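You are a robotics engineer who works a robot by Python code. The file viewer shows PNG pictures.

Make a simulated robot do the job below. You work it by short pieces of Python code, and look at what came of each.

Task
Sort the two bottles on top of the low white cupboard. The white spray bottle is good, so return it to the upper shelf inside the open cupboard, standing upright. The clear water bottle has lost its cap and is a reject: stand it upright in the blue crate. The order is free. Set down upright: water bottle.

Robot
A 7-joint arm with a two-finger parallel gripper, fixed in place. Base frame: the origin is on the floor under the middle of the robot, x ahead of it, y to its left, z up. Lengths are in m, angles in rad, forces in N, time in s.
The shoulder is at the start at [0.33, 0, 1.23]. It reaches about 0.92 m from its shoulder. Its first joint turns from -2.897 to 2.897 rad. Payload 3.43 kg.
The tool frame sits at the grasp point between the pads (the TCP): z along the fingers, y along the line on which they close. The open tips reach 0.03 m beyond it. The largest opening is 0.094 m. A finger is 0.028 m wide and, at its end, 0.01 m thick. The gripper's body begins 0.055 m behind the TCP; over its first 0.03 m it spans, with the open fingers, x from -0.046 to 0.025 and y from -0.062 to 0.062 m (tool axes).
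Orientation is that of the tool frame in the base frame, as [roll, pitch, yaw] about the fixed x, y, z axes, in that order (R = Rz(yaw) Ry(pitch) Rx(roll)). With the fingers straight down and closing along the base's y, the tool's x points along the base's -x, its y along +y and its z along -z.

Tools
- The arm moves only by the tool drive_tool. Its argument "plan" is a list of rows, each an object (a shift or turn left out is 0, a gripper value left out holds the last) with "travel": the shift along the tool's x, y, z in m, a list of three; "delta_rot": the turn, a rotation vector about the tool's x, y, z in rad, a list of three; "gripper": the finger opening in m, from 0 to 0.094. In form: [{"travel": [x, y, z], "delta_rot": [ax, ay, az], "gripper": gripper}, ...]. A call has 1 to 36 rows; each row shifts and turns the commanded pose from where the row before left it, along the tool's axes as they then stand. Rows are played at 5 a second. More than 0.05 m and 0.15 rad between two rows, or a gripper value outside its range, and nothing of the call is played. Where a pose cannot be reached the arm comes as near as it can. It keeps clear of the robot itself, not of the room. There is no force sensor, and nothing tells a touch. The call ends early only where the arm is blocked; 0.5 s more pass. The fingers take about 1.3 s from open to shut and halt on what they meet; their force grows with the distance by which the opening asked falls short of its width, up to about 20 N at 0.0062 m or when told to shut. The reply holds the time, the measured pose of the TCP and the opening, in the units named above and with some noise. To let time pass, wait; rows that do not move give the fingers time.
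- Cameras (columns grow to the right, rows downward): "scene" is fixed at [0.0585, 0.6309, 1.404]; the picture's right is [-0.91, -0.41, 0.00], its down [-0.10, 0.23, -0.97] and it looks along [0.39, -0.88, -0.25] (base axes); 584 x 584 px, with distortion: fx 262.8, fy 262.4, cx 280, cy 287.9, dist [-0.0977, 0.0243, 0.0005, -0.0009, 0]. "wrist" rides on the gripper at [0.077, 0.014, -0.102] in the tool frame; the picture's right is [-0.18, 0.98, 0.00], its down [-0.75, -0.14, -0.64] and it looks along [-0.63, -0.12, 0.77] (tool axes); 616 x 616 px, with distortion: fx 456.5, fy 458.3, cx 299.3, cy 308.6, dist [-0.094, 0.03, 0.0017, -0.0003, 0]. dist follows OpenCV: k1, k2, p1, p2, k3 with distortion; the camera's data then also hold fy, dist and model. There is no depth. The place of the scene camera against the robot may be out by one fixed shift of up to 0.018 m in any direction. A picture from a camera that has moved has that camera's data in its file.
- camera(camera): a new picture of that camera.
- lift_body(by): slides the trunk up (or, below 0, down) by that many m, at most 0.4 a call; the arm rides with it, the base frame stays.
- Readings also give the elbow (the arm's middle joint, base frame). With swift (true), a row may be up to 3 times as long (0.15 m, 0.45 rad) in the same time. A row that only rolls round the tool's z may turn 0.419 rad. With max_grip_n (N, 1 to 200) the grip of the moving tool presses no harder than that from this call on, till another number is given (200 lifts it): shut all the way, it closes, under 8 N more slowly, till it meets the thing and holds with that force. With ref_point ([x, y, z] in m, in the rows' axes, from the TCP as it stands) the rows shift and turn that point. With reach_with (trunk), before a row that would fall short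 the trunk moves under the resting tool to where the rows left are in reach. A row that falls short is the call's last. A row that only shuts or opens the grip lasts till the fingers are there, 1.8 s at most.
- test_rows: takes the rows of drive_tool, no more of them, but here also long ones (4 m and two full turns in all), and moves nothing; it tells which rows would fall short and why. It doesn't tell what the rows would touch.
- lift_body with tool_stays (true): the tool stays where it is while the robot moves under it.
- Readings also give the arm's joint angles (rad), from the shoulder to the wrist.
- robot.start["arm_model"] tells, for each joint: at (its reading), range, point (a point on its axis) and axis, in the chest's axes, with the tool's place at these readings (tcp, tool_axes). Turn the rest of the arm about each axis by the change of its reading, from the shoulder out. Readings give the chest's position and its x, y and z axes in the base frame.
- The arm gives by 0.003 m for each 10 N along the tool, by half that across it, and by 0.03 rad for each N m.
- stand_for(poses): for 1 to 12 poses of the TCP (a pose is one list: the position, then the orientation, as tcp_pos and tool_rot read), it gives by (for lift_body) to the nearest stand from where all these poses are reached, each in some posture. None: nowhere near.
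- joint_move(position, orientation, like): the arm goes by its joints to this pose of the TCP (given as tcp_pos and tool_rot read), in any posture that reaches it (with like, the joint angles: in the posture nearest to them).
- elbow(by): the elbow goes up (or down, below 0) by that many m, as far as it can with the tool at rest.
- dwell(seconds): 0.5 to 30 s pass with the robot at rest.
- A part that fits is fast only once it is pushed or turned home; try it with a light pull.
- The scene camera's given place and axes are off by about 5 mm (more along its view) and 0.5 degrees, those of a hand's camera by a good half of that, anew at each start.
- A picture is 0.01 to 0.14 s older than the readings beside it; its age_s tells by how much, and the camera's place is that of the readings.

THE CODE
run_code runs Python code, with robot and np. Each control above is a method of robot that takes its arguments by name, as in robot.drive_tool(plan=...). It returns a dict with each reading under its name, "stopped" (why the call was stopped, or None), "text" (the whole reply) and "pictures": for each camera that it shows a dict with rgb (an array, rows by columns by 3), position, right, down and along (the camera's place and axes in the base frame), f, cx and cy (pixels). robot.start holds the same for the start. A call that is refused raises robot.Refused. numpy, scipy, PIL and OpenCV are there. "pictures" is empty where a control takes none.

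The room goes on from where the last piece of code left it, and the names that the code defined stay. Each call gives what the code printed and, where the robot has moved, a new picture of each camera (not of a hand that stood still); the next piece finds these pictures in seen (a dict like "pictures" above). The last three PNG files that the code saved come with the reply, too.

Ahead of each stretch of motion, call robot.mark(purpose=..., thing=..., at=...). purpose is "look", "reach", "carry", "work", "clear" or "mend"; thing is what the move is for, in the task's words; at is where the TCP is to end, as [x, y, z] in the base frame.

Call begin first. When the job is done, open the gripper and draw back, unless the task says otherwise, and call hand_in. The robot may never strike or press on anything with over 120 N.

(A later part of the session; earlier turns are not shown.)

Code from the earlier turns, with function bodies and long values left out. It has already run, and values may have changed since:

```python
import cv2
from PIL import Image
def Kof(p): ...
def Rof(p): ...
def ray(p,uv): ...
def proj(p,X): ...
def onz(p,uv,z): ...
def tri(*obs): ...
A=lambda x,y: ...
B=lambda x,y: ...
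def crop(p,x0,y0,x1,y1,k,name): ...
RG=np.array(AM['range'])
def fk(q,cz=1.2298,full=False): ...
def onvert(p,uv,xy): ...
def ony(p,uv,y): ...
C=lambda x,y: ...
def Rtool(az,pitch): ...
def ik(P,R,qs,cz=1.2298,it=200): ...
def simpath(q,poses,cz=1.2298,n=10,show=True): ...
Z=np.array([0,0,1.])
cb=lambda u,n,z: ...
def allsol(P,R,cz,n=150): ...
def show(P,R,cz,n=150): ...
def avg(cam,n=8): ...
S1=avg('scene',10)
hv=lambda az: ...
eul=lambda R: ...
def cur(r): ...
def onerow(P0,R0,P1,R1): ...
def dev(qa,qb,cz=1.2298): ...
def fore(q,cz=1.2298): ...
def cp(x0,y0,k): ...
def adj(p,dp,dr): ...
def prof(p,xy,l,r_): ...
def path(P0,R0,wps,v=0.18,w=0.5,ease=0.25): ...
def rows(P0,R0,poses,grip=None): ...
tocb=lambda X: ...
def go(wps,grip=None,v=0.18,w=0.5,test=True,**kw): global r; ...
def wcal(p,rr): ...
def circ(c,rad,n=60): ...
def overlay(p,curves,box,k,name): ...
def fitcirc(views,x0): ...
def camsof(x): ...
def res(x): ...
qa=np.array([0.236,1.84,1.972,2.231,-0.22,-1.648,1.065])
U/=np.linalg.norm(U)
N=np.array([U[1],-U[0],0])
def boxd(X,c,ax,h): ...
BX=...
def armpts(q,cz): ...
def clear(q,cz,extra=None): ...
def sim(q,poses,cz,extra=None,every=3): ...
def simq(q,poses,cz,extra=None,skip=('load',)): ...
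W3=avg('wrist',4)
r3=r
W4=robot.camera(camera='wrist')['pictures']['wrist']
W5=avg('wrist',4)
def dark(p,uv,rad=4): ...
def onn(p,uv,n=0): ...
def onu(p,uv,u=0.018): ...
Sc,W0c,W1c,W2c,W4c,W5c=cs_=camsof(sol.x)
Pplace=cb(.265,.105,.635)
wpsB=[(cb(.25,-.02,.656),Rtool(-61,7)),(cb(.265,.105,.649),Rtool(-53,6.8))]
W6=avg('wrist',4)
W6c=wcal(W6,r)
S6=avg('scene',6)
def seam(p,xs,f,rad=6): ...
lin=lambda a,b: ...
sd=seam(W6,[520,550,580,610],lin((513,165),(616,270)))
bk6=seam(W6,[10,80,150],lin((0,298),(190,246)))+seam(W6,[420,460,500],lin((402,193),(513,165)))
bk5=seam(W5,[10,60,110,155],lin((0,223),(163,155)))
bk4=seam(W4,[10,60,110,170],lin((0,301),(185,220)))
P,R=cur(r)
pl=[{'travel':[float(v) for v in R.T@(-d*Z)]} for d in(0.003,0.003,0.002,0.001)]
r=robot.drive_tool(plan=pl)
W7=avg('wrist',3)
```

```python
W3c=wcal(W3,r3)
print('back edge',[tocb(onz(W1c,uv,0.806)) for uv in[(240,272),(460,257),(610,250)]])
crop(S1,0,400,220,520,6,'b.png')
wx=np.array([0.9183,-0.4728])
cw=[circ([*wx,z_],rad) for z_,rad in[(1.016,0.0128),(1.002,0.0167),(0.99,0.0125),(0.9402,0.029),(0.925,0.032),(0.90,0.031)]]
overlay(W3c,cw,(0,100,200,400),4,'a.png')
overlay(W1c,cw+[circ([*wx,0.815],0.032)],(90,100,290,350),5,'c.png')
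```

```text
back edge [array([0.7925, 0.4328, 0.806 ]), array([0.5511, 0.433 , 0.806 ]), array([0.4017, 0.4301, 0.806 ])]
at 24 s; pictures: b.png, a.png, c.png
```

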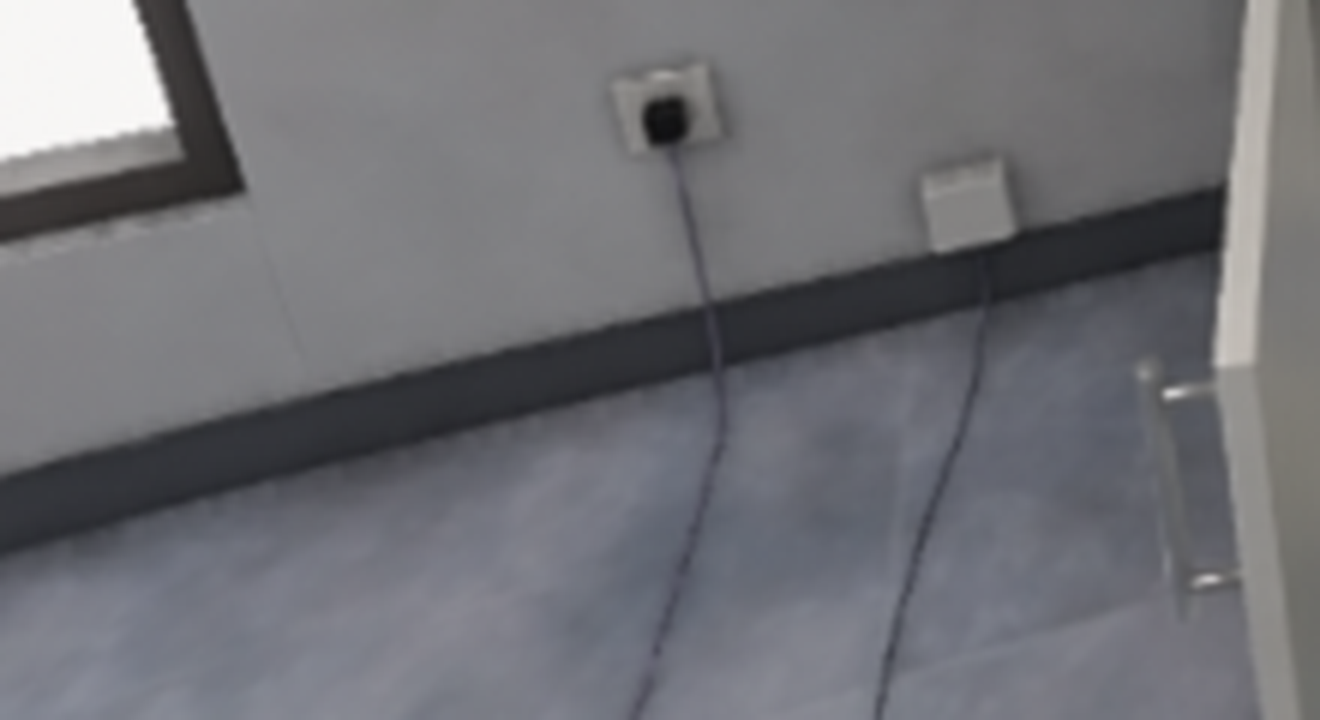

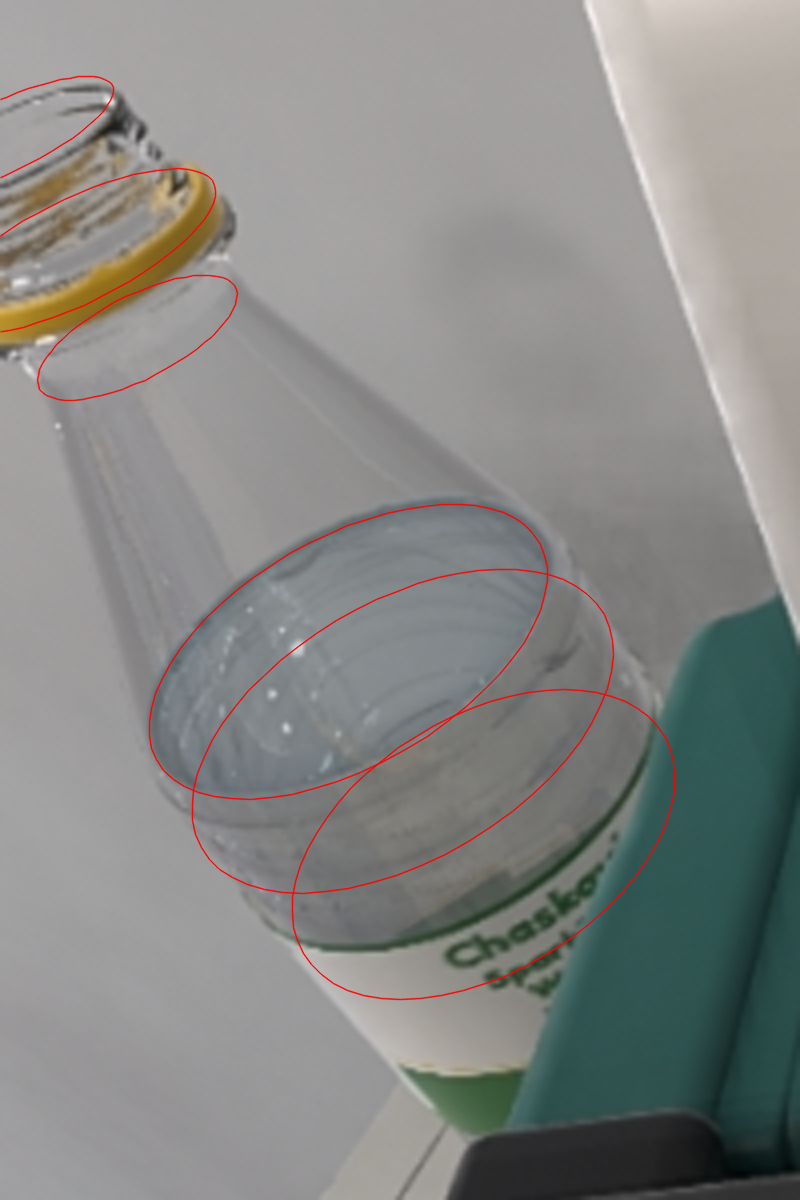

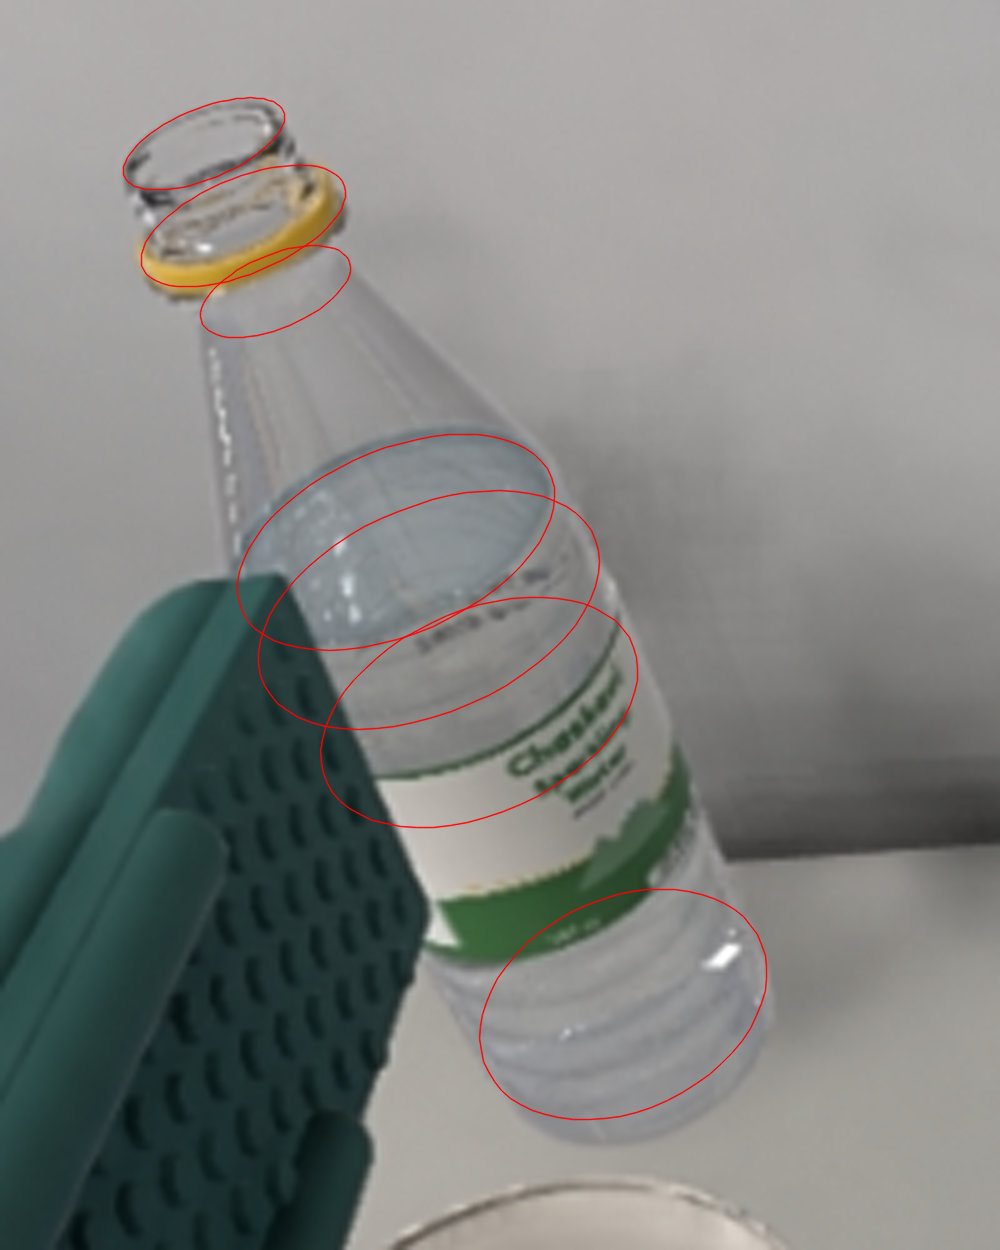

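```python
Sb=cp(0,400,6)
print('skirting',[tocb(onz(Sc,Sb(*a),0)) for a in[(300,468),(700,372),(1200,252)]])
BX['wall']=(cb(.45,.945,1),[U,N,Z],[2,.5,2])
BX['spray']=(cb(.265,.105,.585),[hv(-50),hv(40),Z],[.05,.015,.135])
def headclr(q,cz):
    ap,T=armpts(q,cz);b=(np.array([.62,0,cz+.09]),np.eye(3),[.10,.05,.135]);return round(min(boxd(X,*b).min()-rad for n,(X,rad) in ap.items()),3)
print('ref',headclr(qa,1.2296))
def simfull(q,poses,cz,extra=None):
    worst=(9,);em=0;lim=9;hc=9
    for P,R in poses:
        q,e=ik(P,R,q,cz,30);em=max(em,e);lim=min(lim,np.minimum(q-RG[:,0],RG[:,1]-q).min());hc=min(hc,headclr(q,cz));worst=min(worst,clear(q,cz,extra)[0])
    return q,worst,round(em,3),round(lim,2),hc
P,R=cur(r);qn=np.array(r['joint angles'])
Pw=np.array([0.9183,-0.4728,0.998])
for by in(0,0.11,0.2,0.28):
  for az,pit in[(-20,12),(-30,12),(-20,25)]:
    Rw=Rtool(az,pit);Pr=cb(.24,-.07,.655);Rr=Rtool(-56,7)
    ps=path(P,R,[(Pr,Rr)]);q,*a=simfull(qn,ps,1.12)
    wp=[(cb(.25,-.08,.95),Rtool(-62,10)),(cb(.38,.06,1.04),Rtool(-55,12)),(Pw-0.16*Rw[:,2]+0.01*Z,Rtool(az-5,pit)),(Pw,Rw)]
    ps=path(Pr+by*Z,Rr,wp,v=0.3);q,*b=simfull(q,ps,1.12+by)
    print(by,az,pit,b,np.round(q,2),np.round(fore(q,1.12+by)[0],2))
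print(a)
```

```text
skirting [array([1.817 , 0.4638, 0.    ]), array([1.4709, 0.4576, 0.    ]), array([0.9714, 0.4515, 0.    ])]
ref -0.043
0 -20 12 [(0.065, 'hand', 'cup'), np.float64(0.006), np.float64(0.0), np.float64(-0.071)] [ 0.19  1.77  1.89  1.39 -0.37 -1.13  1.37] [ 0.68 -0.1   1.18]
0 -30 12 [(0.063, 'hand', 'cup'), np.float64(0.006), np.float64(0.0), np.float64(-0.108)] [ 0.12  1.8   1.93  1.45 -0.32 -0.93  1.33] [ 0.69 -0.08  1.19]
0 -20 25 [(0.069, 'hand', 'wall'), np.float64(0.006), np.float64(0.0), np.float64(-0.086)] [ 0.16  1.74  1.75  1.29 -0.65 -1.06  1.67] [ 0.69 -0.09  1.18]
0.11 -20 12 [(0.065, 'hand', 'cup'), np.float64(0.0), np.float64(0.03), np.float64(-0.055)] [ 0.29  1.64  2.09  1.28 -0.24 -1.11  1.15] [ 0.68 -0.14  1.24]
0.11 -30 12 [(0.063, 'hand', 'cup'), np.float64(0.0), np.float64(0.03), np.float64(-0.073)] [ 0.26  1.7   2.17  1.36 -0.15 -0.95  1.04] [ 0.68 -0.12  1.26]
0.11 -20 25 [(0.069, 'hand', 'wall'), np.float64(0.0), np.float64(0.03), np.float64(-0.072)] [ 0.24  1.65  1.97  1.22 -0.53 -0.98  1.44] [ 0.68 -0.12  1.24]
0.2 -20 12 [(0.065, 'hand', 'cup'), np.float64(0.0), np.float64(0.09), np.float64(-0.033)] [ 0.41  1.51  2.23  1.1  -0.17 -1.06  0.99] [ 0.66 -0.17  1.27]
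0.2 -30 12 [(0.063, 'hand', 'cup'), np.float64(0.0), np.float64(0.09), np.float64(-0.048)] [ 0.38  1.56  2.34  1.19 -0.06 -0.94  0.84] [ 0.66 -0.16  1.29]
0.2 -20 25 [(0.069, 'hand', 'wall'), np.float64(0.0), np.float64(0.09), np.float64(-0.05)] [ 0.35  1.55  2.14  1.07 -0.45 -0.9   1.25] [ 0.67 -0.16  1.29]
0.28 -20 12 [(0.065, 'hand', 'cup'), np.float64(0.0), np.float64(0.19), np.float64(-0.017)] [ 0.52  1.33  2.29  0.81 -0.11 -0.96  0.88] [ 0.62 -0.2   1.29]
0.28 -30 12 [(0.063, 'hand', 'cup'), np.float64(0.0), np.float64(0.07), np.float64(-0.028)] [ 0.49  1.38  2.43  0.92  0.01 -0.89  0.71] [ 0.63 -0.19  1.3 ]
0.28 -20 25 [(0.069, 'hand', 'wall'), np.float64(0.0), np.float64(0.19), np.float64(-0.033)] [ 0.47  1.4   2.23  0.84 -0.39 -0.8   1.14] [ 0.64 -0.19  1.31]
[(0.006, 'hand', 'spray'), np.float64(0.0), np.float64(0.24), np.float64(0.13)]
at 24 s; pictures: none, as the robot has not moved
```

```python
P,R=cur(r)
Pr=cb(.28,-.075,.655)
robot.mark(purpose='clear',thing='white spray bottle',at=[float(v) for v in Pr])
ps=path(P,R,[(P-0.08*hv(-51)+0.004*Z,Rtool(-53,6.8)),(Pr,Rtool(-56,7))],v=0.17)
q,*b=simfull(np.array(r['joint angles']),ps,1.12);print(b,q)
pl=[{'gripper':0.068}]+rows(P,R,ps)
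r=robot.drive_tool(plan=pl);print(r['text']);print(tocb(cur(r)[0]))
```

```text
[(0.006, 'hand', 'spray'), np.float64(0.0), np.float64(0.14), np.float64(0.128)] [ 1.4576  1.0643  2.0836  1.279   0.0567 -1.87    0.9042]
time_s: 27.3
tcp_pos: [0.2158, -0.5282, 0.6529]
tool_rot: [-3.137, -1.445, -0.98]
opening: 0.0681
joint angles: [1.475, 1.072, 2.096, 1.269, 0.028, -1.871, 0.887]
elbow: [0.3302, -0.3213, 0.9266]
joints allow a turn about the tool's z of: [2.443, -4.538]
trunk travel left (down, up): [-0.315, 0.295]
chest position: [0.3298, 0.0002, 1.1195]
chest axes: [[1.0, 0.0, -0.0001], [0.0, 1.0, 0.0001], [0.0001, -0.0001, 1.0]]
[ 0.28   -0.0772  0.6529]
at 27 s; pictures: scene, wrist
```

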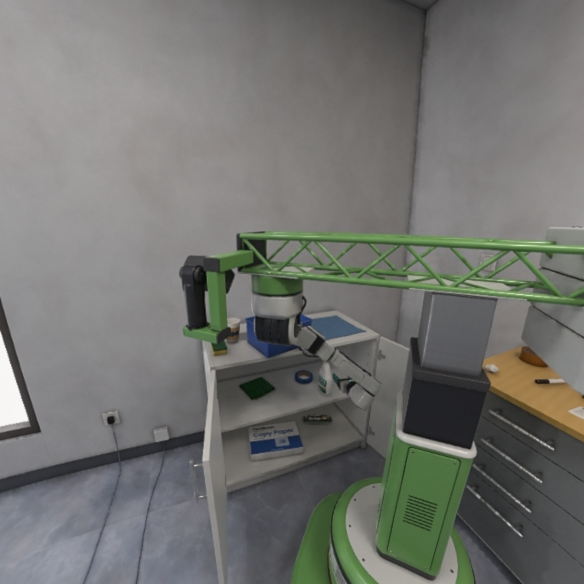

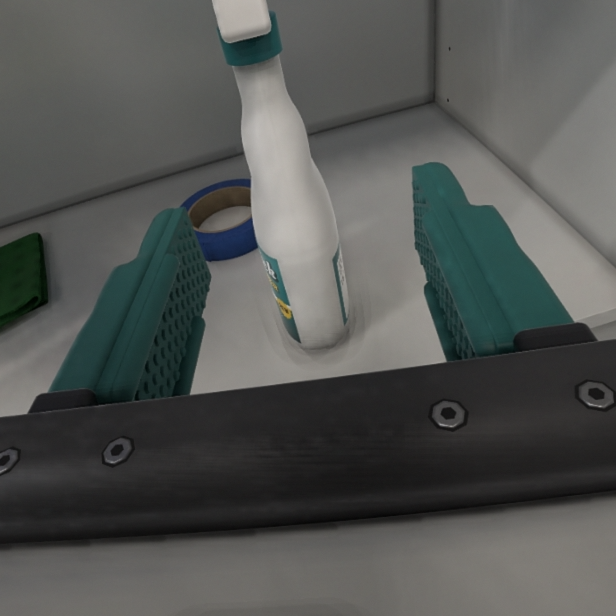

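```python
W8=avg('wrist',3);W8c=wcal(W8,r);r8=r
print('spray base back',tocb(onz(W8c,(322,348),0.452)),'collar',tocb(onz(W8c,(253,50),0.452+0.2045)))
P,R=cur(r);qn=np.array(r['joint angles'])
crT=np.array([onz(Sc,a,0.928) for a in [A(612,507),A(468,408),A(757,342),A(922,413)]]);cc=crT.mean(0);print(crT,cc,tocb(cc))
def camat(P,R):
    p=dict(W8);Pa,Ra=cur(r8);M=R@Ra.T
    p['position']=P+M@(np.array(W8['position'])-Pa)
    for k in('right','down','along'):p[k]=M@np.array(W8[k])
    return p
by=0.27
for (u,n,z_,az,pit) in[(.42,-.02,1.05,-45,25),(.45,.03,1.05,-42,25),(.48,.05,1.06,-40,28),(.46,0,1.04,-45,22)]:
    Pv=cb(u,n,z_);Rv=Rtool(az,pit)
    ps=path(P+by*Z,R,[(cb(.33,-.055,1.0),Rtool(-54,14)),(Pv,Rv)],v=0.25);q,*a=simfull(qn,ps,1.12+by)
    c=camat(Pv,Rv);fl_=np.r_[crT,[cc]].copy();fl_[:,2]=0.81
    print(u,n,z_,az,pit,a,np.round(q,2));print(np.round(proj(c,fl_)).tolist(),np.round(proj(c,crT)).tolist())
    for az2,p2 in[(-22,12),(-22,20)]:
        Rw=Rtool(az2,p2);ps=path(Pv,Rv,[(Pw-0.12*Rw[:,2],Rw),(Pw,Rw)],v=0.25);q2,*b=simfull(q,ps,1.12+by);print('    ',b,np.round(q2,2))
```

```text
spray base back [0.273  0.0563 0.452 ] collar [0.2658 0.1213 0.6565]
[[ 0.5238 -0.317   0.928 ]
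 [ 0.6936 -0.4283  0.928 ]
 [ 0.5609 -0.6463  0.928 ]
 [ 0.3959 -0.5503  0.928 ]] [ 0.5436 -0.4855  0.928 ] [0.5399 0.127  0.928 ]
0.42 -0.02 1.05 -45 25 [(0.148, 'hand', 'top'), np.float64(0.0), np.float64(0.02), np.float64(0.08)] [ 0.95  1.38  2.03  1.98 -0.32 -1.98  0.93]
[[85.0, 443.0], [72.0, 251.0], [301.0, 162.0], [376.0, 321.0], [204.0, 285.0]] [[-26.0, 414.0], [-12.0, 178.0], [276.0, 62.0], [373.0, 244.0]]
     [(0.064, 'hand', 'cup'), np.float64(0.0), np.float64(0.01), np.float64(-0.019)] [ 0.48  1.35  2.27  0.89 -0.07 -0.97  0.89]
     [(0.075, 'hand', 'wall'), np.float64(0.0), np.float64(0.02), np.float64(-0.03)] [ 0.43  1.39  2.21  0.92 -0.22 -0.87  1.06]
0.45 0.03 1.05 -42 25 [(0.127, 'hand', 'crate'), np.float64(0.0), np.float64(0.04), np.float64(0.064)] [ 0.84  1.43  2.06  1.95 -0.32 -1.89  0.94]
[[112.0, 490.0], [102.0, 277.0], [348.0, 194.0], [428.0, 378.0], [242.0, 325.0]] [[2.0, 478.0], [20.0, 205.0], [336.0, 94.0], [446.0, 317.0]]
     [(0.064, 'hand', 'cup'), np.float64(0.0), np.float64(0.1), np.float64(-0.019)] [ 0.48  1.35  2.27  0.89 -0.07 -0.97  0.89]
     [(0.075, 'hand', 'wall'), np.float64(0.0), np.float64(0.12), np.float64(-0.03)] [ 0.43  1.39  2.21  0.92 -0.22 -0.87  1.06]
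0.48 0.05 1.06 -40 28 [(0.128, 'hand', 'crate'), np.float64(0.0), np.float64(0.04), np.float64(0.048)] [ 0.74  1.47  2.04  1.99 -0.38 -1.83  0.96]
[[150.0, 492.0], [134.0, 273.0], [387.0, 196.0], [468.0, 390.0], [280.0, 329.0]] [[56.0, 491.0], [59.0, 206.0], [388.0, 100.0], [506.0, 346.0]]
     [(0.064, 'hand', 'cup'), np.float64(0.0), np.float64(0.17), np.float64(-0.021)] [ 0.47  1.35  2.26  0.89 -0.06 -0.97  0.9 ]
     [(0.075, 'hand', 'wall'), np.float64(0.0), np.float64(0.18), np.float64(-0.031)] [ 0.43  1.39  2.2   0.92 -0.21 -0.87  1.06]
0.46 0 1.04 -45 22 [(0.13, 'hand', 'crate'), np.float64(0.0), np.float64(0.02), np.float64(0.068)] [ 0.88  1.4   2.14  2.03 -0.25 -1.97  0.88]
[[118.0, 478.0], [103.0, 272.0], [344.0, 182.0], [434.0, 348.0], [245.0, 309.0]] [[10.0, 448.0], [24.0, 193.0], [330.0, 76.0], [451.0, 266.0]]
     [(0.064, 'hand', 'cup'), np.float64(0.0), np.float64(0.04), np.float64(-0.017)] [ 0.49  1.36  2.29  0.89 -0.08 -0.97  0.88]
     [(0.075, 'hand', 'wall'), np.float64(0.0), np.float64(0.04), np.float64(-0.027)] [ 0.44  1.4   2.23  0.91 -0.23 -0.86  1.04]
at 27 s; pictures: none, as the robot has not moved
```

```python
robot.mark(purpose='reach',thing='clear water bottle',at=[float(v) for v in Pw])
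Pv=cb(.47,.045,1.055);Rv=Rtool(-42,25);wp=[(cb(.31,-.05,1.0),Rtool(-57,12)),(Pv,Rv)]
print(simfull(qn,path(P+by*Z,R,wp,v=0.22),1.12+by))
print([clear(qn,1.12+d)[0] for d in np.linspace(0,by,7)])
r=robot.lift_body(by=by);print(r['text'])
if r['stopped'] is None: go(wp,v=0.22,test=False)
```

```text
(array([ 0.793 ,  1.4665,  2.0856,  1.9824, -0.3289, -1.8481,  0.9275]), (0.121, 'hand', 'crate'), np.float64(0.0), np.float64(0.09), np.float64(0.055))
[(0.107, 'elbow', 'crate'), (0.108, 'elbow', 'crate'), (0.114, 'hand', 'top'), (0.115, 'hand', 'top'), (0.122, 'hand', 'top'), (0.127, 'hand', 'top'), (0.146, 'hand', 'top')]
time_s: 31.2
tcp_pos: [0.2159, -0.5284, 0.9229]
tool_rot: [-3.138, -1.445, -0.975]
opening: 0.0681
joint angles: [1.477, 1.072, 2.096, 1.267, 0.026, -1.869, 0.885]
elbow: [0.3307, -0.3209, 1.1929]
trunk travel left (down, up): [-0.585, 0.025]
chest position: [0.3292, -0.0003, 1.3893]
chest axes: [[1.0, 0.0, 0.0], [0.0, 1.0, 0.0001], [0.0, -0.0001, 1.0]]
time_s: 33.6
tcp_pos: [0.4374, -0.4805, 1.0543]
tool_rot: [3.141, -1.133, -0.736]
opening: 0.0681
joint angles: [0.791, 1.466, 2.084, 1.981, -0.325, -1.84, 0.932]
elbow: [0.5651, -0.2812, 1.3342]
joints allow a turn about the tool's z of: [2.443, -6.283]
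trunk travel left (down, up): [-0.585, 0.025]
chest position: [0.3301, 0.0002, 1.3898]
chest axes: [[1.0, 0.0, -0.0002], [0.0, 1.0, 0.0001], [0.0002, -0.0001, 1.0]]
at 34 s; pictures: scene, wrist
```

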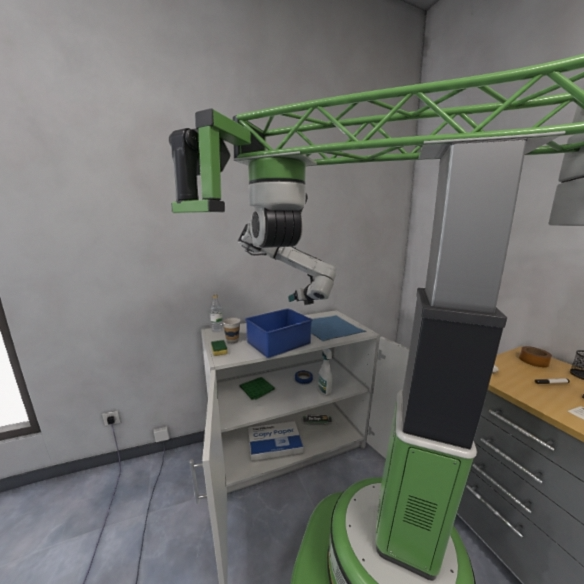

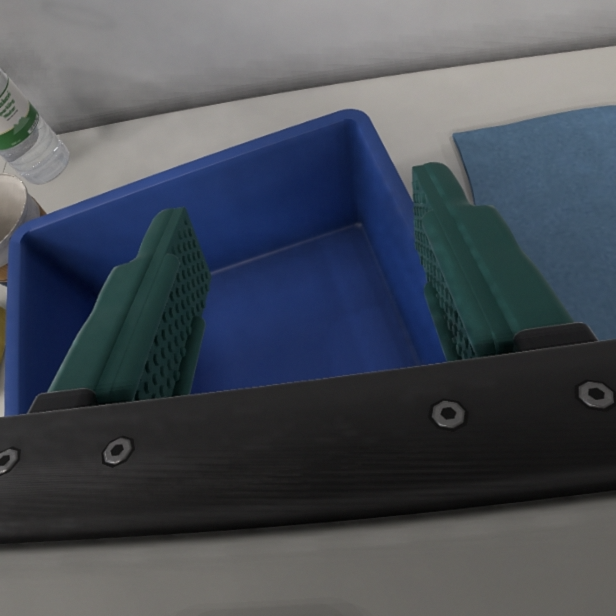

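```python
W9=avg('wrist',5);r9=r;W9c=wcal(W9,r);S9=avg('scene',6)
g=dict(W9);g['rgb']=np.clip(W9['rgb']*1.7,0,255).astype(np.uint8)
crop(g,290,90,490,380,4,'a.png');crop(g,0,130,230,420,4,'b.png');crop(S9,200,285,320,365,12,'c.png')
```

```text
at 34 s; pictures: a.png, b.png, c.png
```

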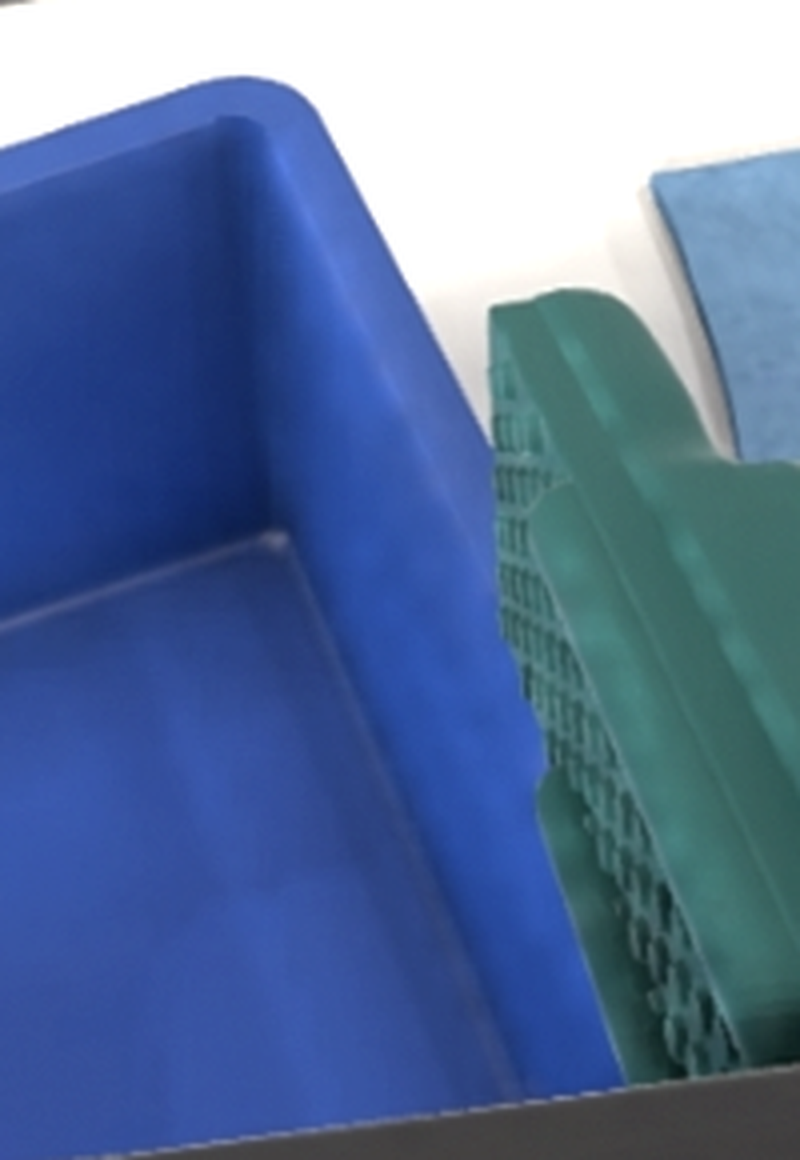

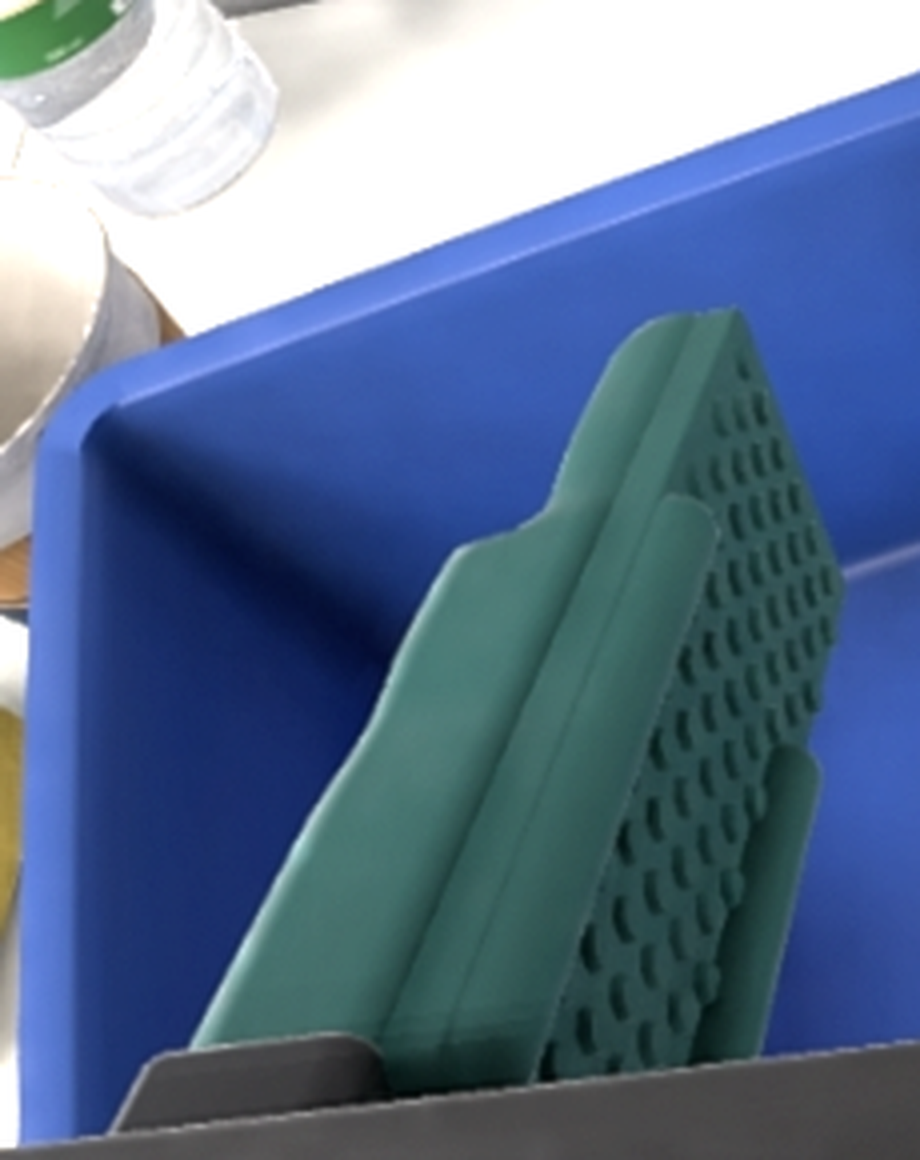

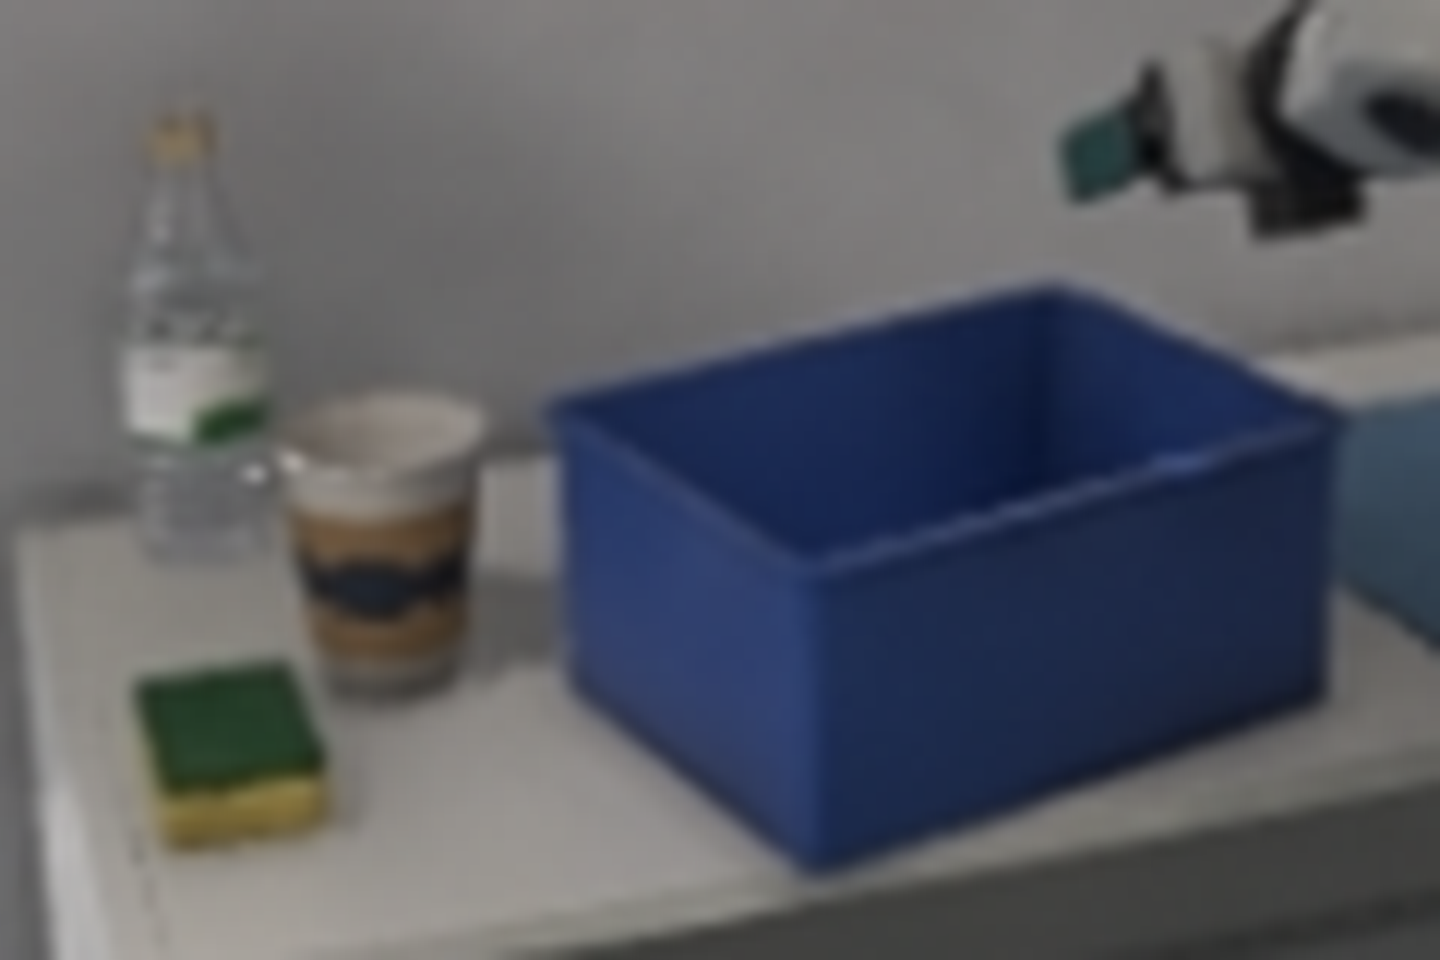

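```python
Ga=cp(290,90,4);Gb=cp(0,130,4);Gc=cp(200,285,12)
X1,e=tri((W9c,Ga(262,95)),(Sc,Gc(1058,288)));print('rim br',X1,e)
X2,e=tri((W9c,Gb(75,410)),(Sc,Gc(560,410)));print('rim bl',X2,e)
print('cloth',tri((W9c,Ga(652,174)),(W0c,(200,387))))
for zr in(0.925,0.93):
    Xi=onz(W9c,Ga(245,118),zr);print(zr,Xi,'floor corner',onvert(W9c,Ga(278,535),Xi[:2]),onz(W9c,Ga(278,535),0.81))
print('wbase',onz(W9c,Gb(165,214),0.808),onz(W9c,Gb(278,110),0.812),[np.linalg.norm(onz(W9c,uv,0.81)[:2]-wx) for uv in(Gb(165,214),Gb(278,110))])
print('back edge',[tocb(onz(W9c,uv,0.806)) for uv in[(100,125),(300,88),(600,52)]])
P,R=cur(r);qn=np.array(r['joint angles']);cz=r['chest position'][2]
Rw=Rtool(-24,10);Pw=np.array([0.9183,-0.4728,0.997])
wpW=[(Pw-0.20*hv(-15)+0.04*Z,Rtool(-28,14)),(Pw-0.05*Rw[:,2],Rw)]
ps=path(P,R,wpW,v=0.22);print(simfull(qn,ps+[(Pw,Rw)],cz));print(robot.test_rows(plan=rows(P,R,ps+[(Pw-0.02*Rw[:,2],Rw),(Pw+0.005*Rw[:,2],Rw),(Pw+0.16*Z,Rw)]))['text'])
```

```text
rim br [ 0.5553 -0.631   0.9332] [0.0005, 0.0005]
rim bl [ 0.6866 -0.4124  0.9321] [0.0022, 0.0022]
cloth (array([ 0.55  , -0.7658,  0.8075]), [0.0003, 0.0003])
0.925 [ 0.5609 -0.6316  0.925 ] floor corner [ 0.5615 -0.631   0.7942] [ 0.5539 -0.6232  0.81  ]
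0.93 [ 0.5572 -0.6277  0.93  ] floor corner [ 0.5578 -0.6272  0.8019] [ 0.5539 -0.6232  0.81  ]
wbase [ 0.892  -0.4496  0.808 ] [ 0.8885 -0.4943  0.812 ] [np.float64(0.037272291243921084), np.float64(0.034603014711191635)]
back edge [array([0.7471, 0.4312, 0.806 ]), array([0.496 , 0.4303, 0.806 ]), array([0.1668, 0.4183, 0.806 ])]
(array([ 0.4821,  1.3483,  2.3033,  0.8978, -0.0077, -0.9759,  0.8304]), (0.059, 'hand', 'cup'), np.float64(0.0), np.float64(0.17), np.float64(-0.019))
every row is in reach
at 34 s; pictures: scene, wrist
```

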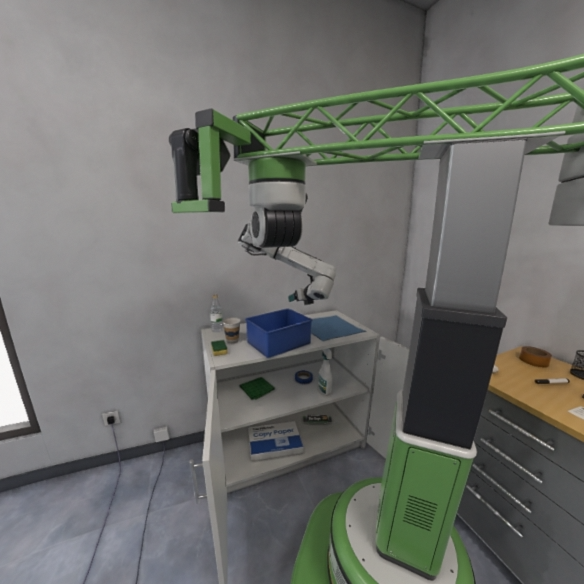

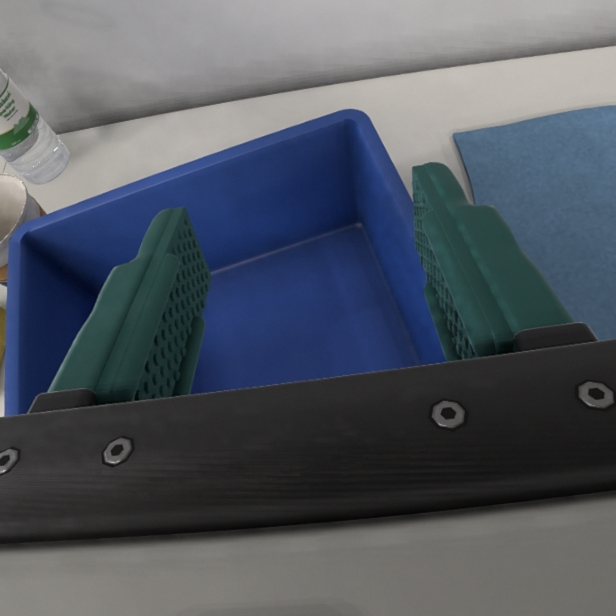

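```python
robot.mark(purpose='reach',thing='clear water bottle',at=[float(v) for v in Pw])
go(wpW,v=0.22,test=False)
W10=avg('wrist',3);r10=r;W10c=wcal(W10,r)
cw=[circ([*wx,z_],rad) for z_,rad in[(1.0155,0.0128),(1.002,0.0167),(0.99,0.0125),(0.9402,0.029)]]
overlay(W10c,cw,(170,110,430,400),4,'a.png')
```

```text
time_s: 36.8
tcp_pos: [0.8735, -0.4526, 1.0059]
tool_rot: [3.14, -1.394, -0.418]
opening: 0.0681
joint angles: [0.325, 1.356, 2.183, 1.227, 0.093, -1.171, 0.944]
elbow: [0.656, -0.1434, 1.2926]
joints allow a turn about the tool's z of: [2.269, -6.283]
trunk travel left (down, up): [-0.585, 0.025]
chest position: [0.3307, -0.0006, 1.3913]
chest axes: [[1.0, 0.0, -0.0002], [0.0, 1.0, 0.0001], [0.0002, -0.0001, 1.0]]
at 37 s; pictures: scene, wrist, a.png
```

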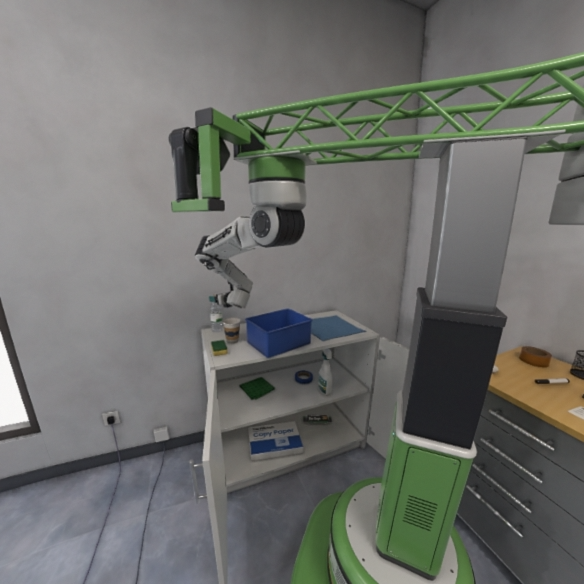

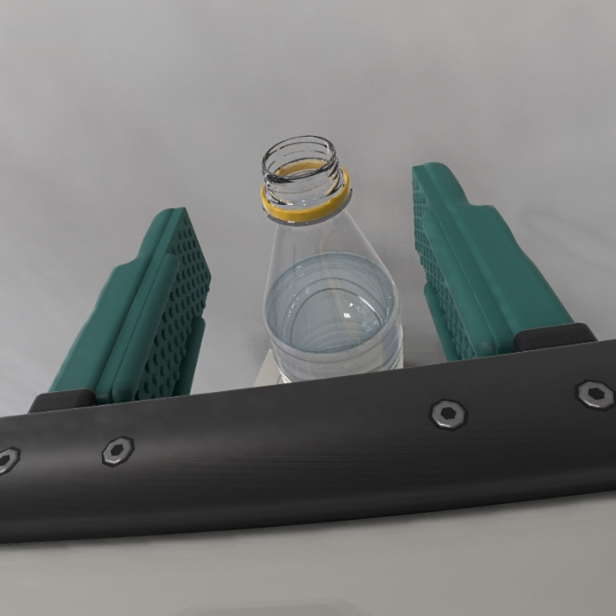

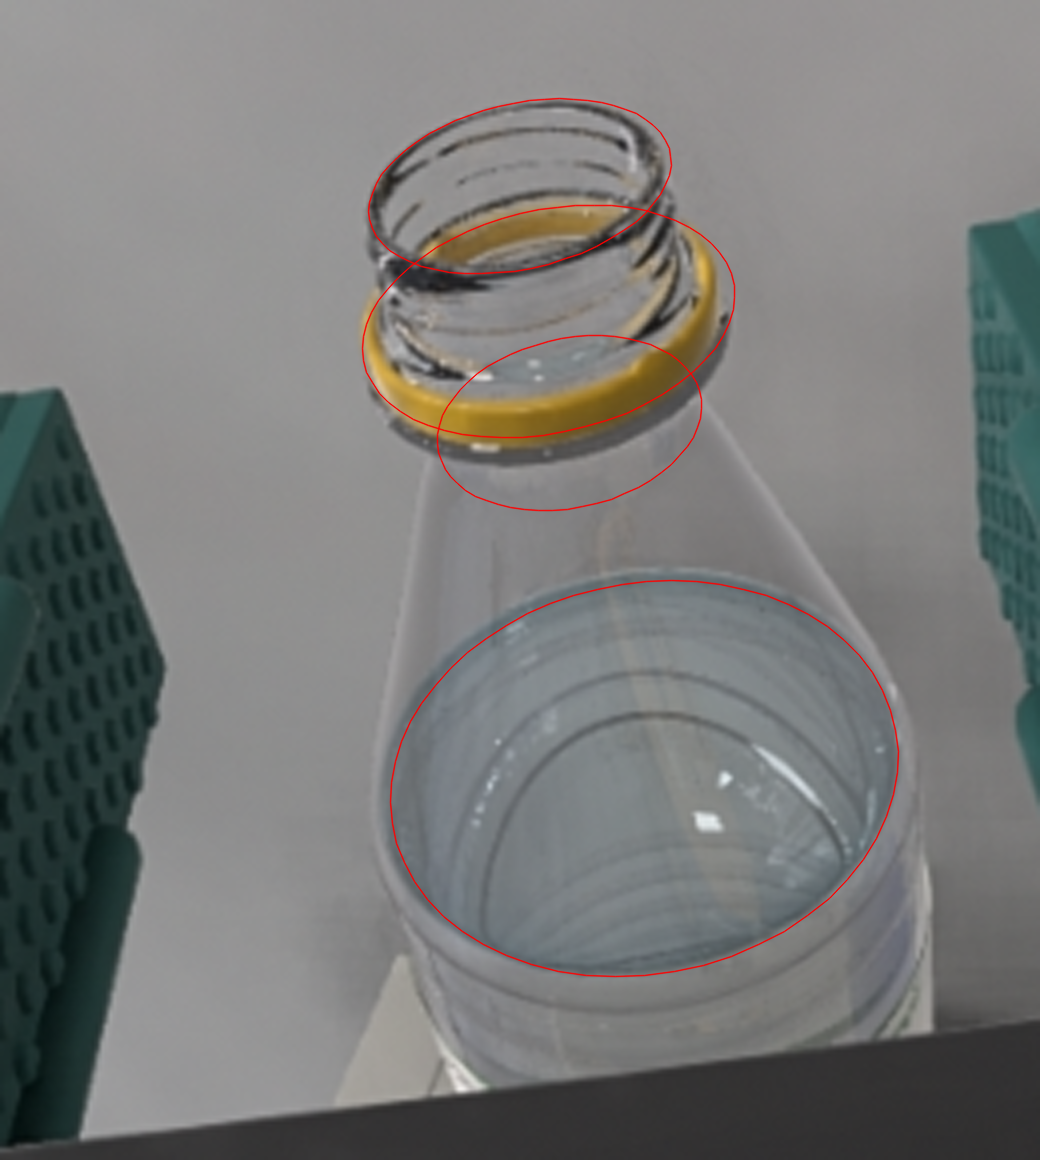

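```python
Pw=np.array([0.9183,-0.4725,0.9985])+0.003*hv(-24)
robot.mark(purpose='reach',thing='clear water bottle',at=[float(v) for v in Pw])
P,R=cur(r);ps=path(P,R,[(Pw,Rw)],v=0.10);pl=rows(P,R,ps)+[{'gripper':0.0}]
r=robot.drive_tool(plan=pl);print(r['text'])
W11=avg('wrist',3);r11=r;W11c=wcal(W11,r)
overlay(W11c,cw,(170,130,470,400),4,'a.png')
```

```text
time_s: 39.3
tcp_pos: [0.9215, -0.4743, 0.9982]
tool_rot: [3.137, -1.406, -0.418]
opening: 0.0313
joint angles: [0.41, 1.288, 2.124, 0.916, 0.129, -0.972, 0.942]
elbow: [0.638, -0.1683, 1.2719]
joints allow a turn about the tool's z of: [2.269, -6.283]
trunk travel left (down, up): [-0.585, 0.025]
chest position: [0.3306, -0.0006, 1.3914]
chest axes: [[1.0, -0.0001, -0.0002], [0.0001, 1.0, 0.0001], [0.0002, -0.0001, 1.0]]
at 39 s; pictures: scene, wrist, a.png
```

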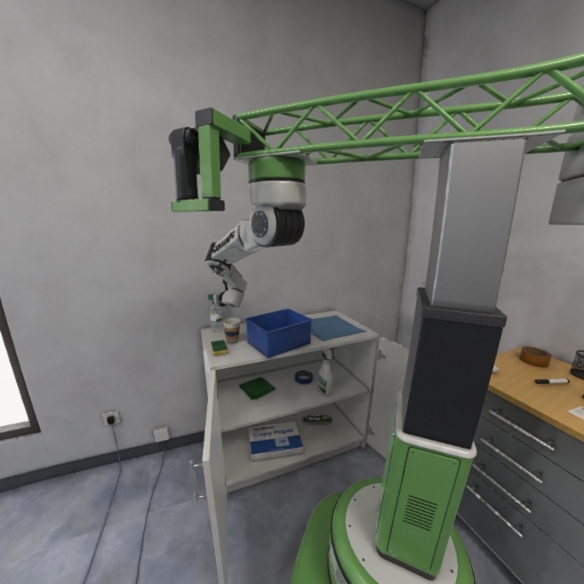

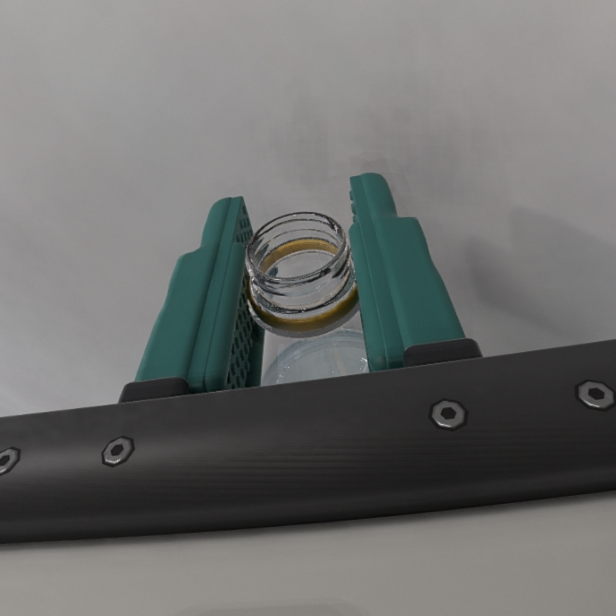

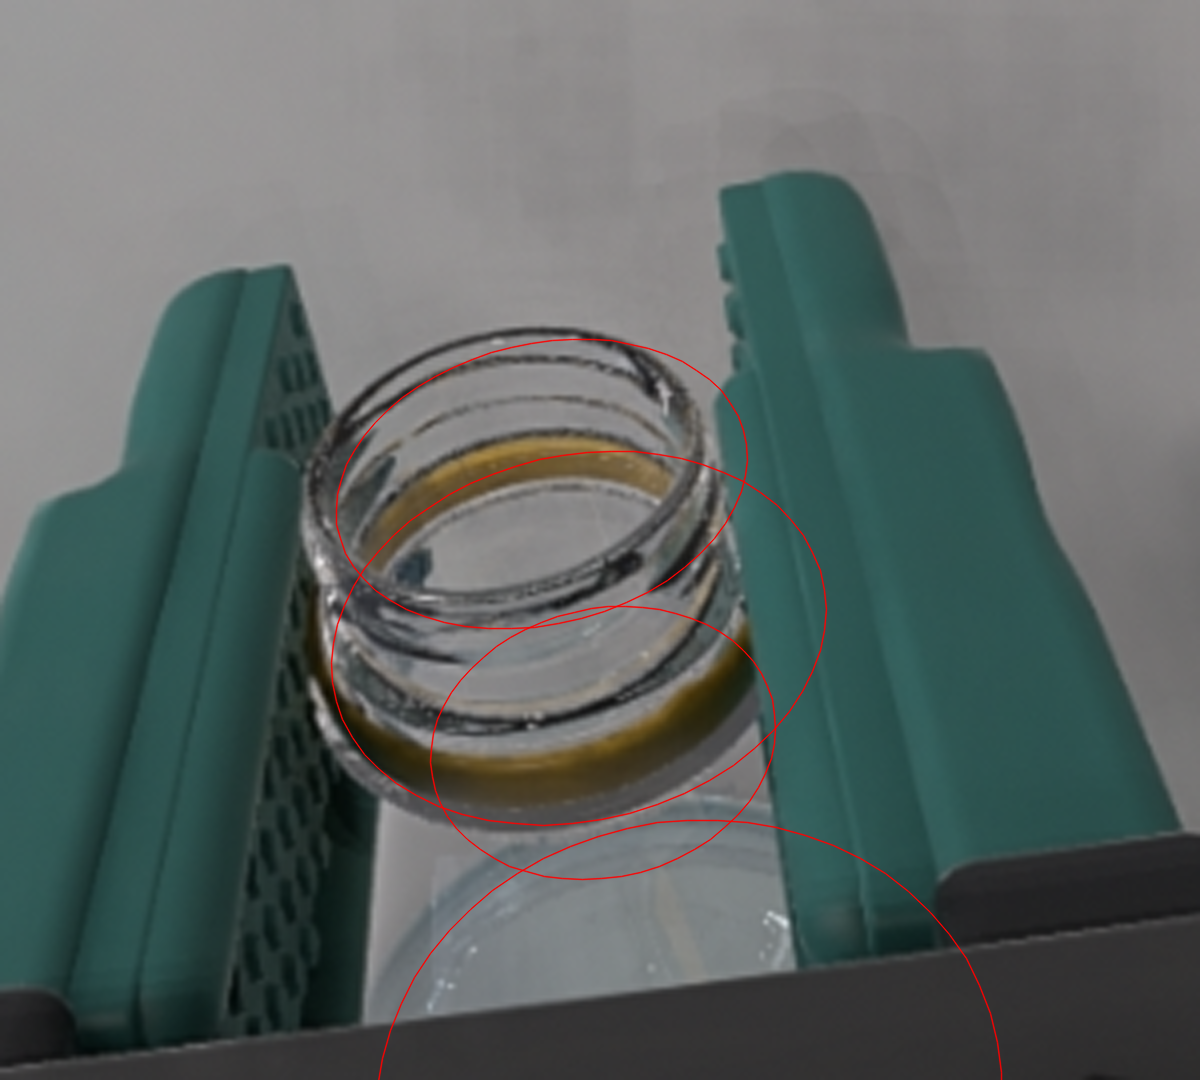

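```python
Pwg,Rwg=cur(r)
Pc=np.array([0.548,-0.482,1.001])
robot.mark(purpose='carry',thing='clear water bottle',at=[float(v) for v in Pc])
go([(Pwg+[-0.003,0,0.04],Rwg)],v=0.10,test=False)
W12=avg('wrist',3);S12=avg('scene',5)
Image.fromarray(np.concatenate([cv2.resize(w['rgb'][170:390,200:400],None,fx=3,fy=3,interpolation=cv2.INTER_CUBIC) for w in(W11,W12)],1)).save('a.png')
crop(S12,190,265,270,350,12,'b.png')
```

```text
time_s: 40.6
tcp_pos: [0.9185, -0.4731, 1.0393]
tool_rot: [-3.139, -1.402, -0.424]
opening: 0.0312
joint angles: [0.36, 1.393, 2.145, 1.073, 0.047, -1.026, 0.984]
elbow: [0.6583, -0.1578, 1.3086]
joints allow a turn about the tool's z of: [2.269, -6.283]
trunk travel left (down, up): [-0.585, 0.025]
chest position: [0.3318, -0.0001, 1.3916]
chest axes: [[1.0, 0.0, -0.0003], [0.0, 1.0, 0.0001], [0.0003, -0.0001, 1.0]]
at 41 s; pictures: scene, wrist, a.png, b.png
```

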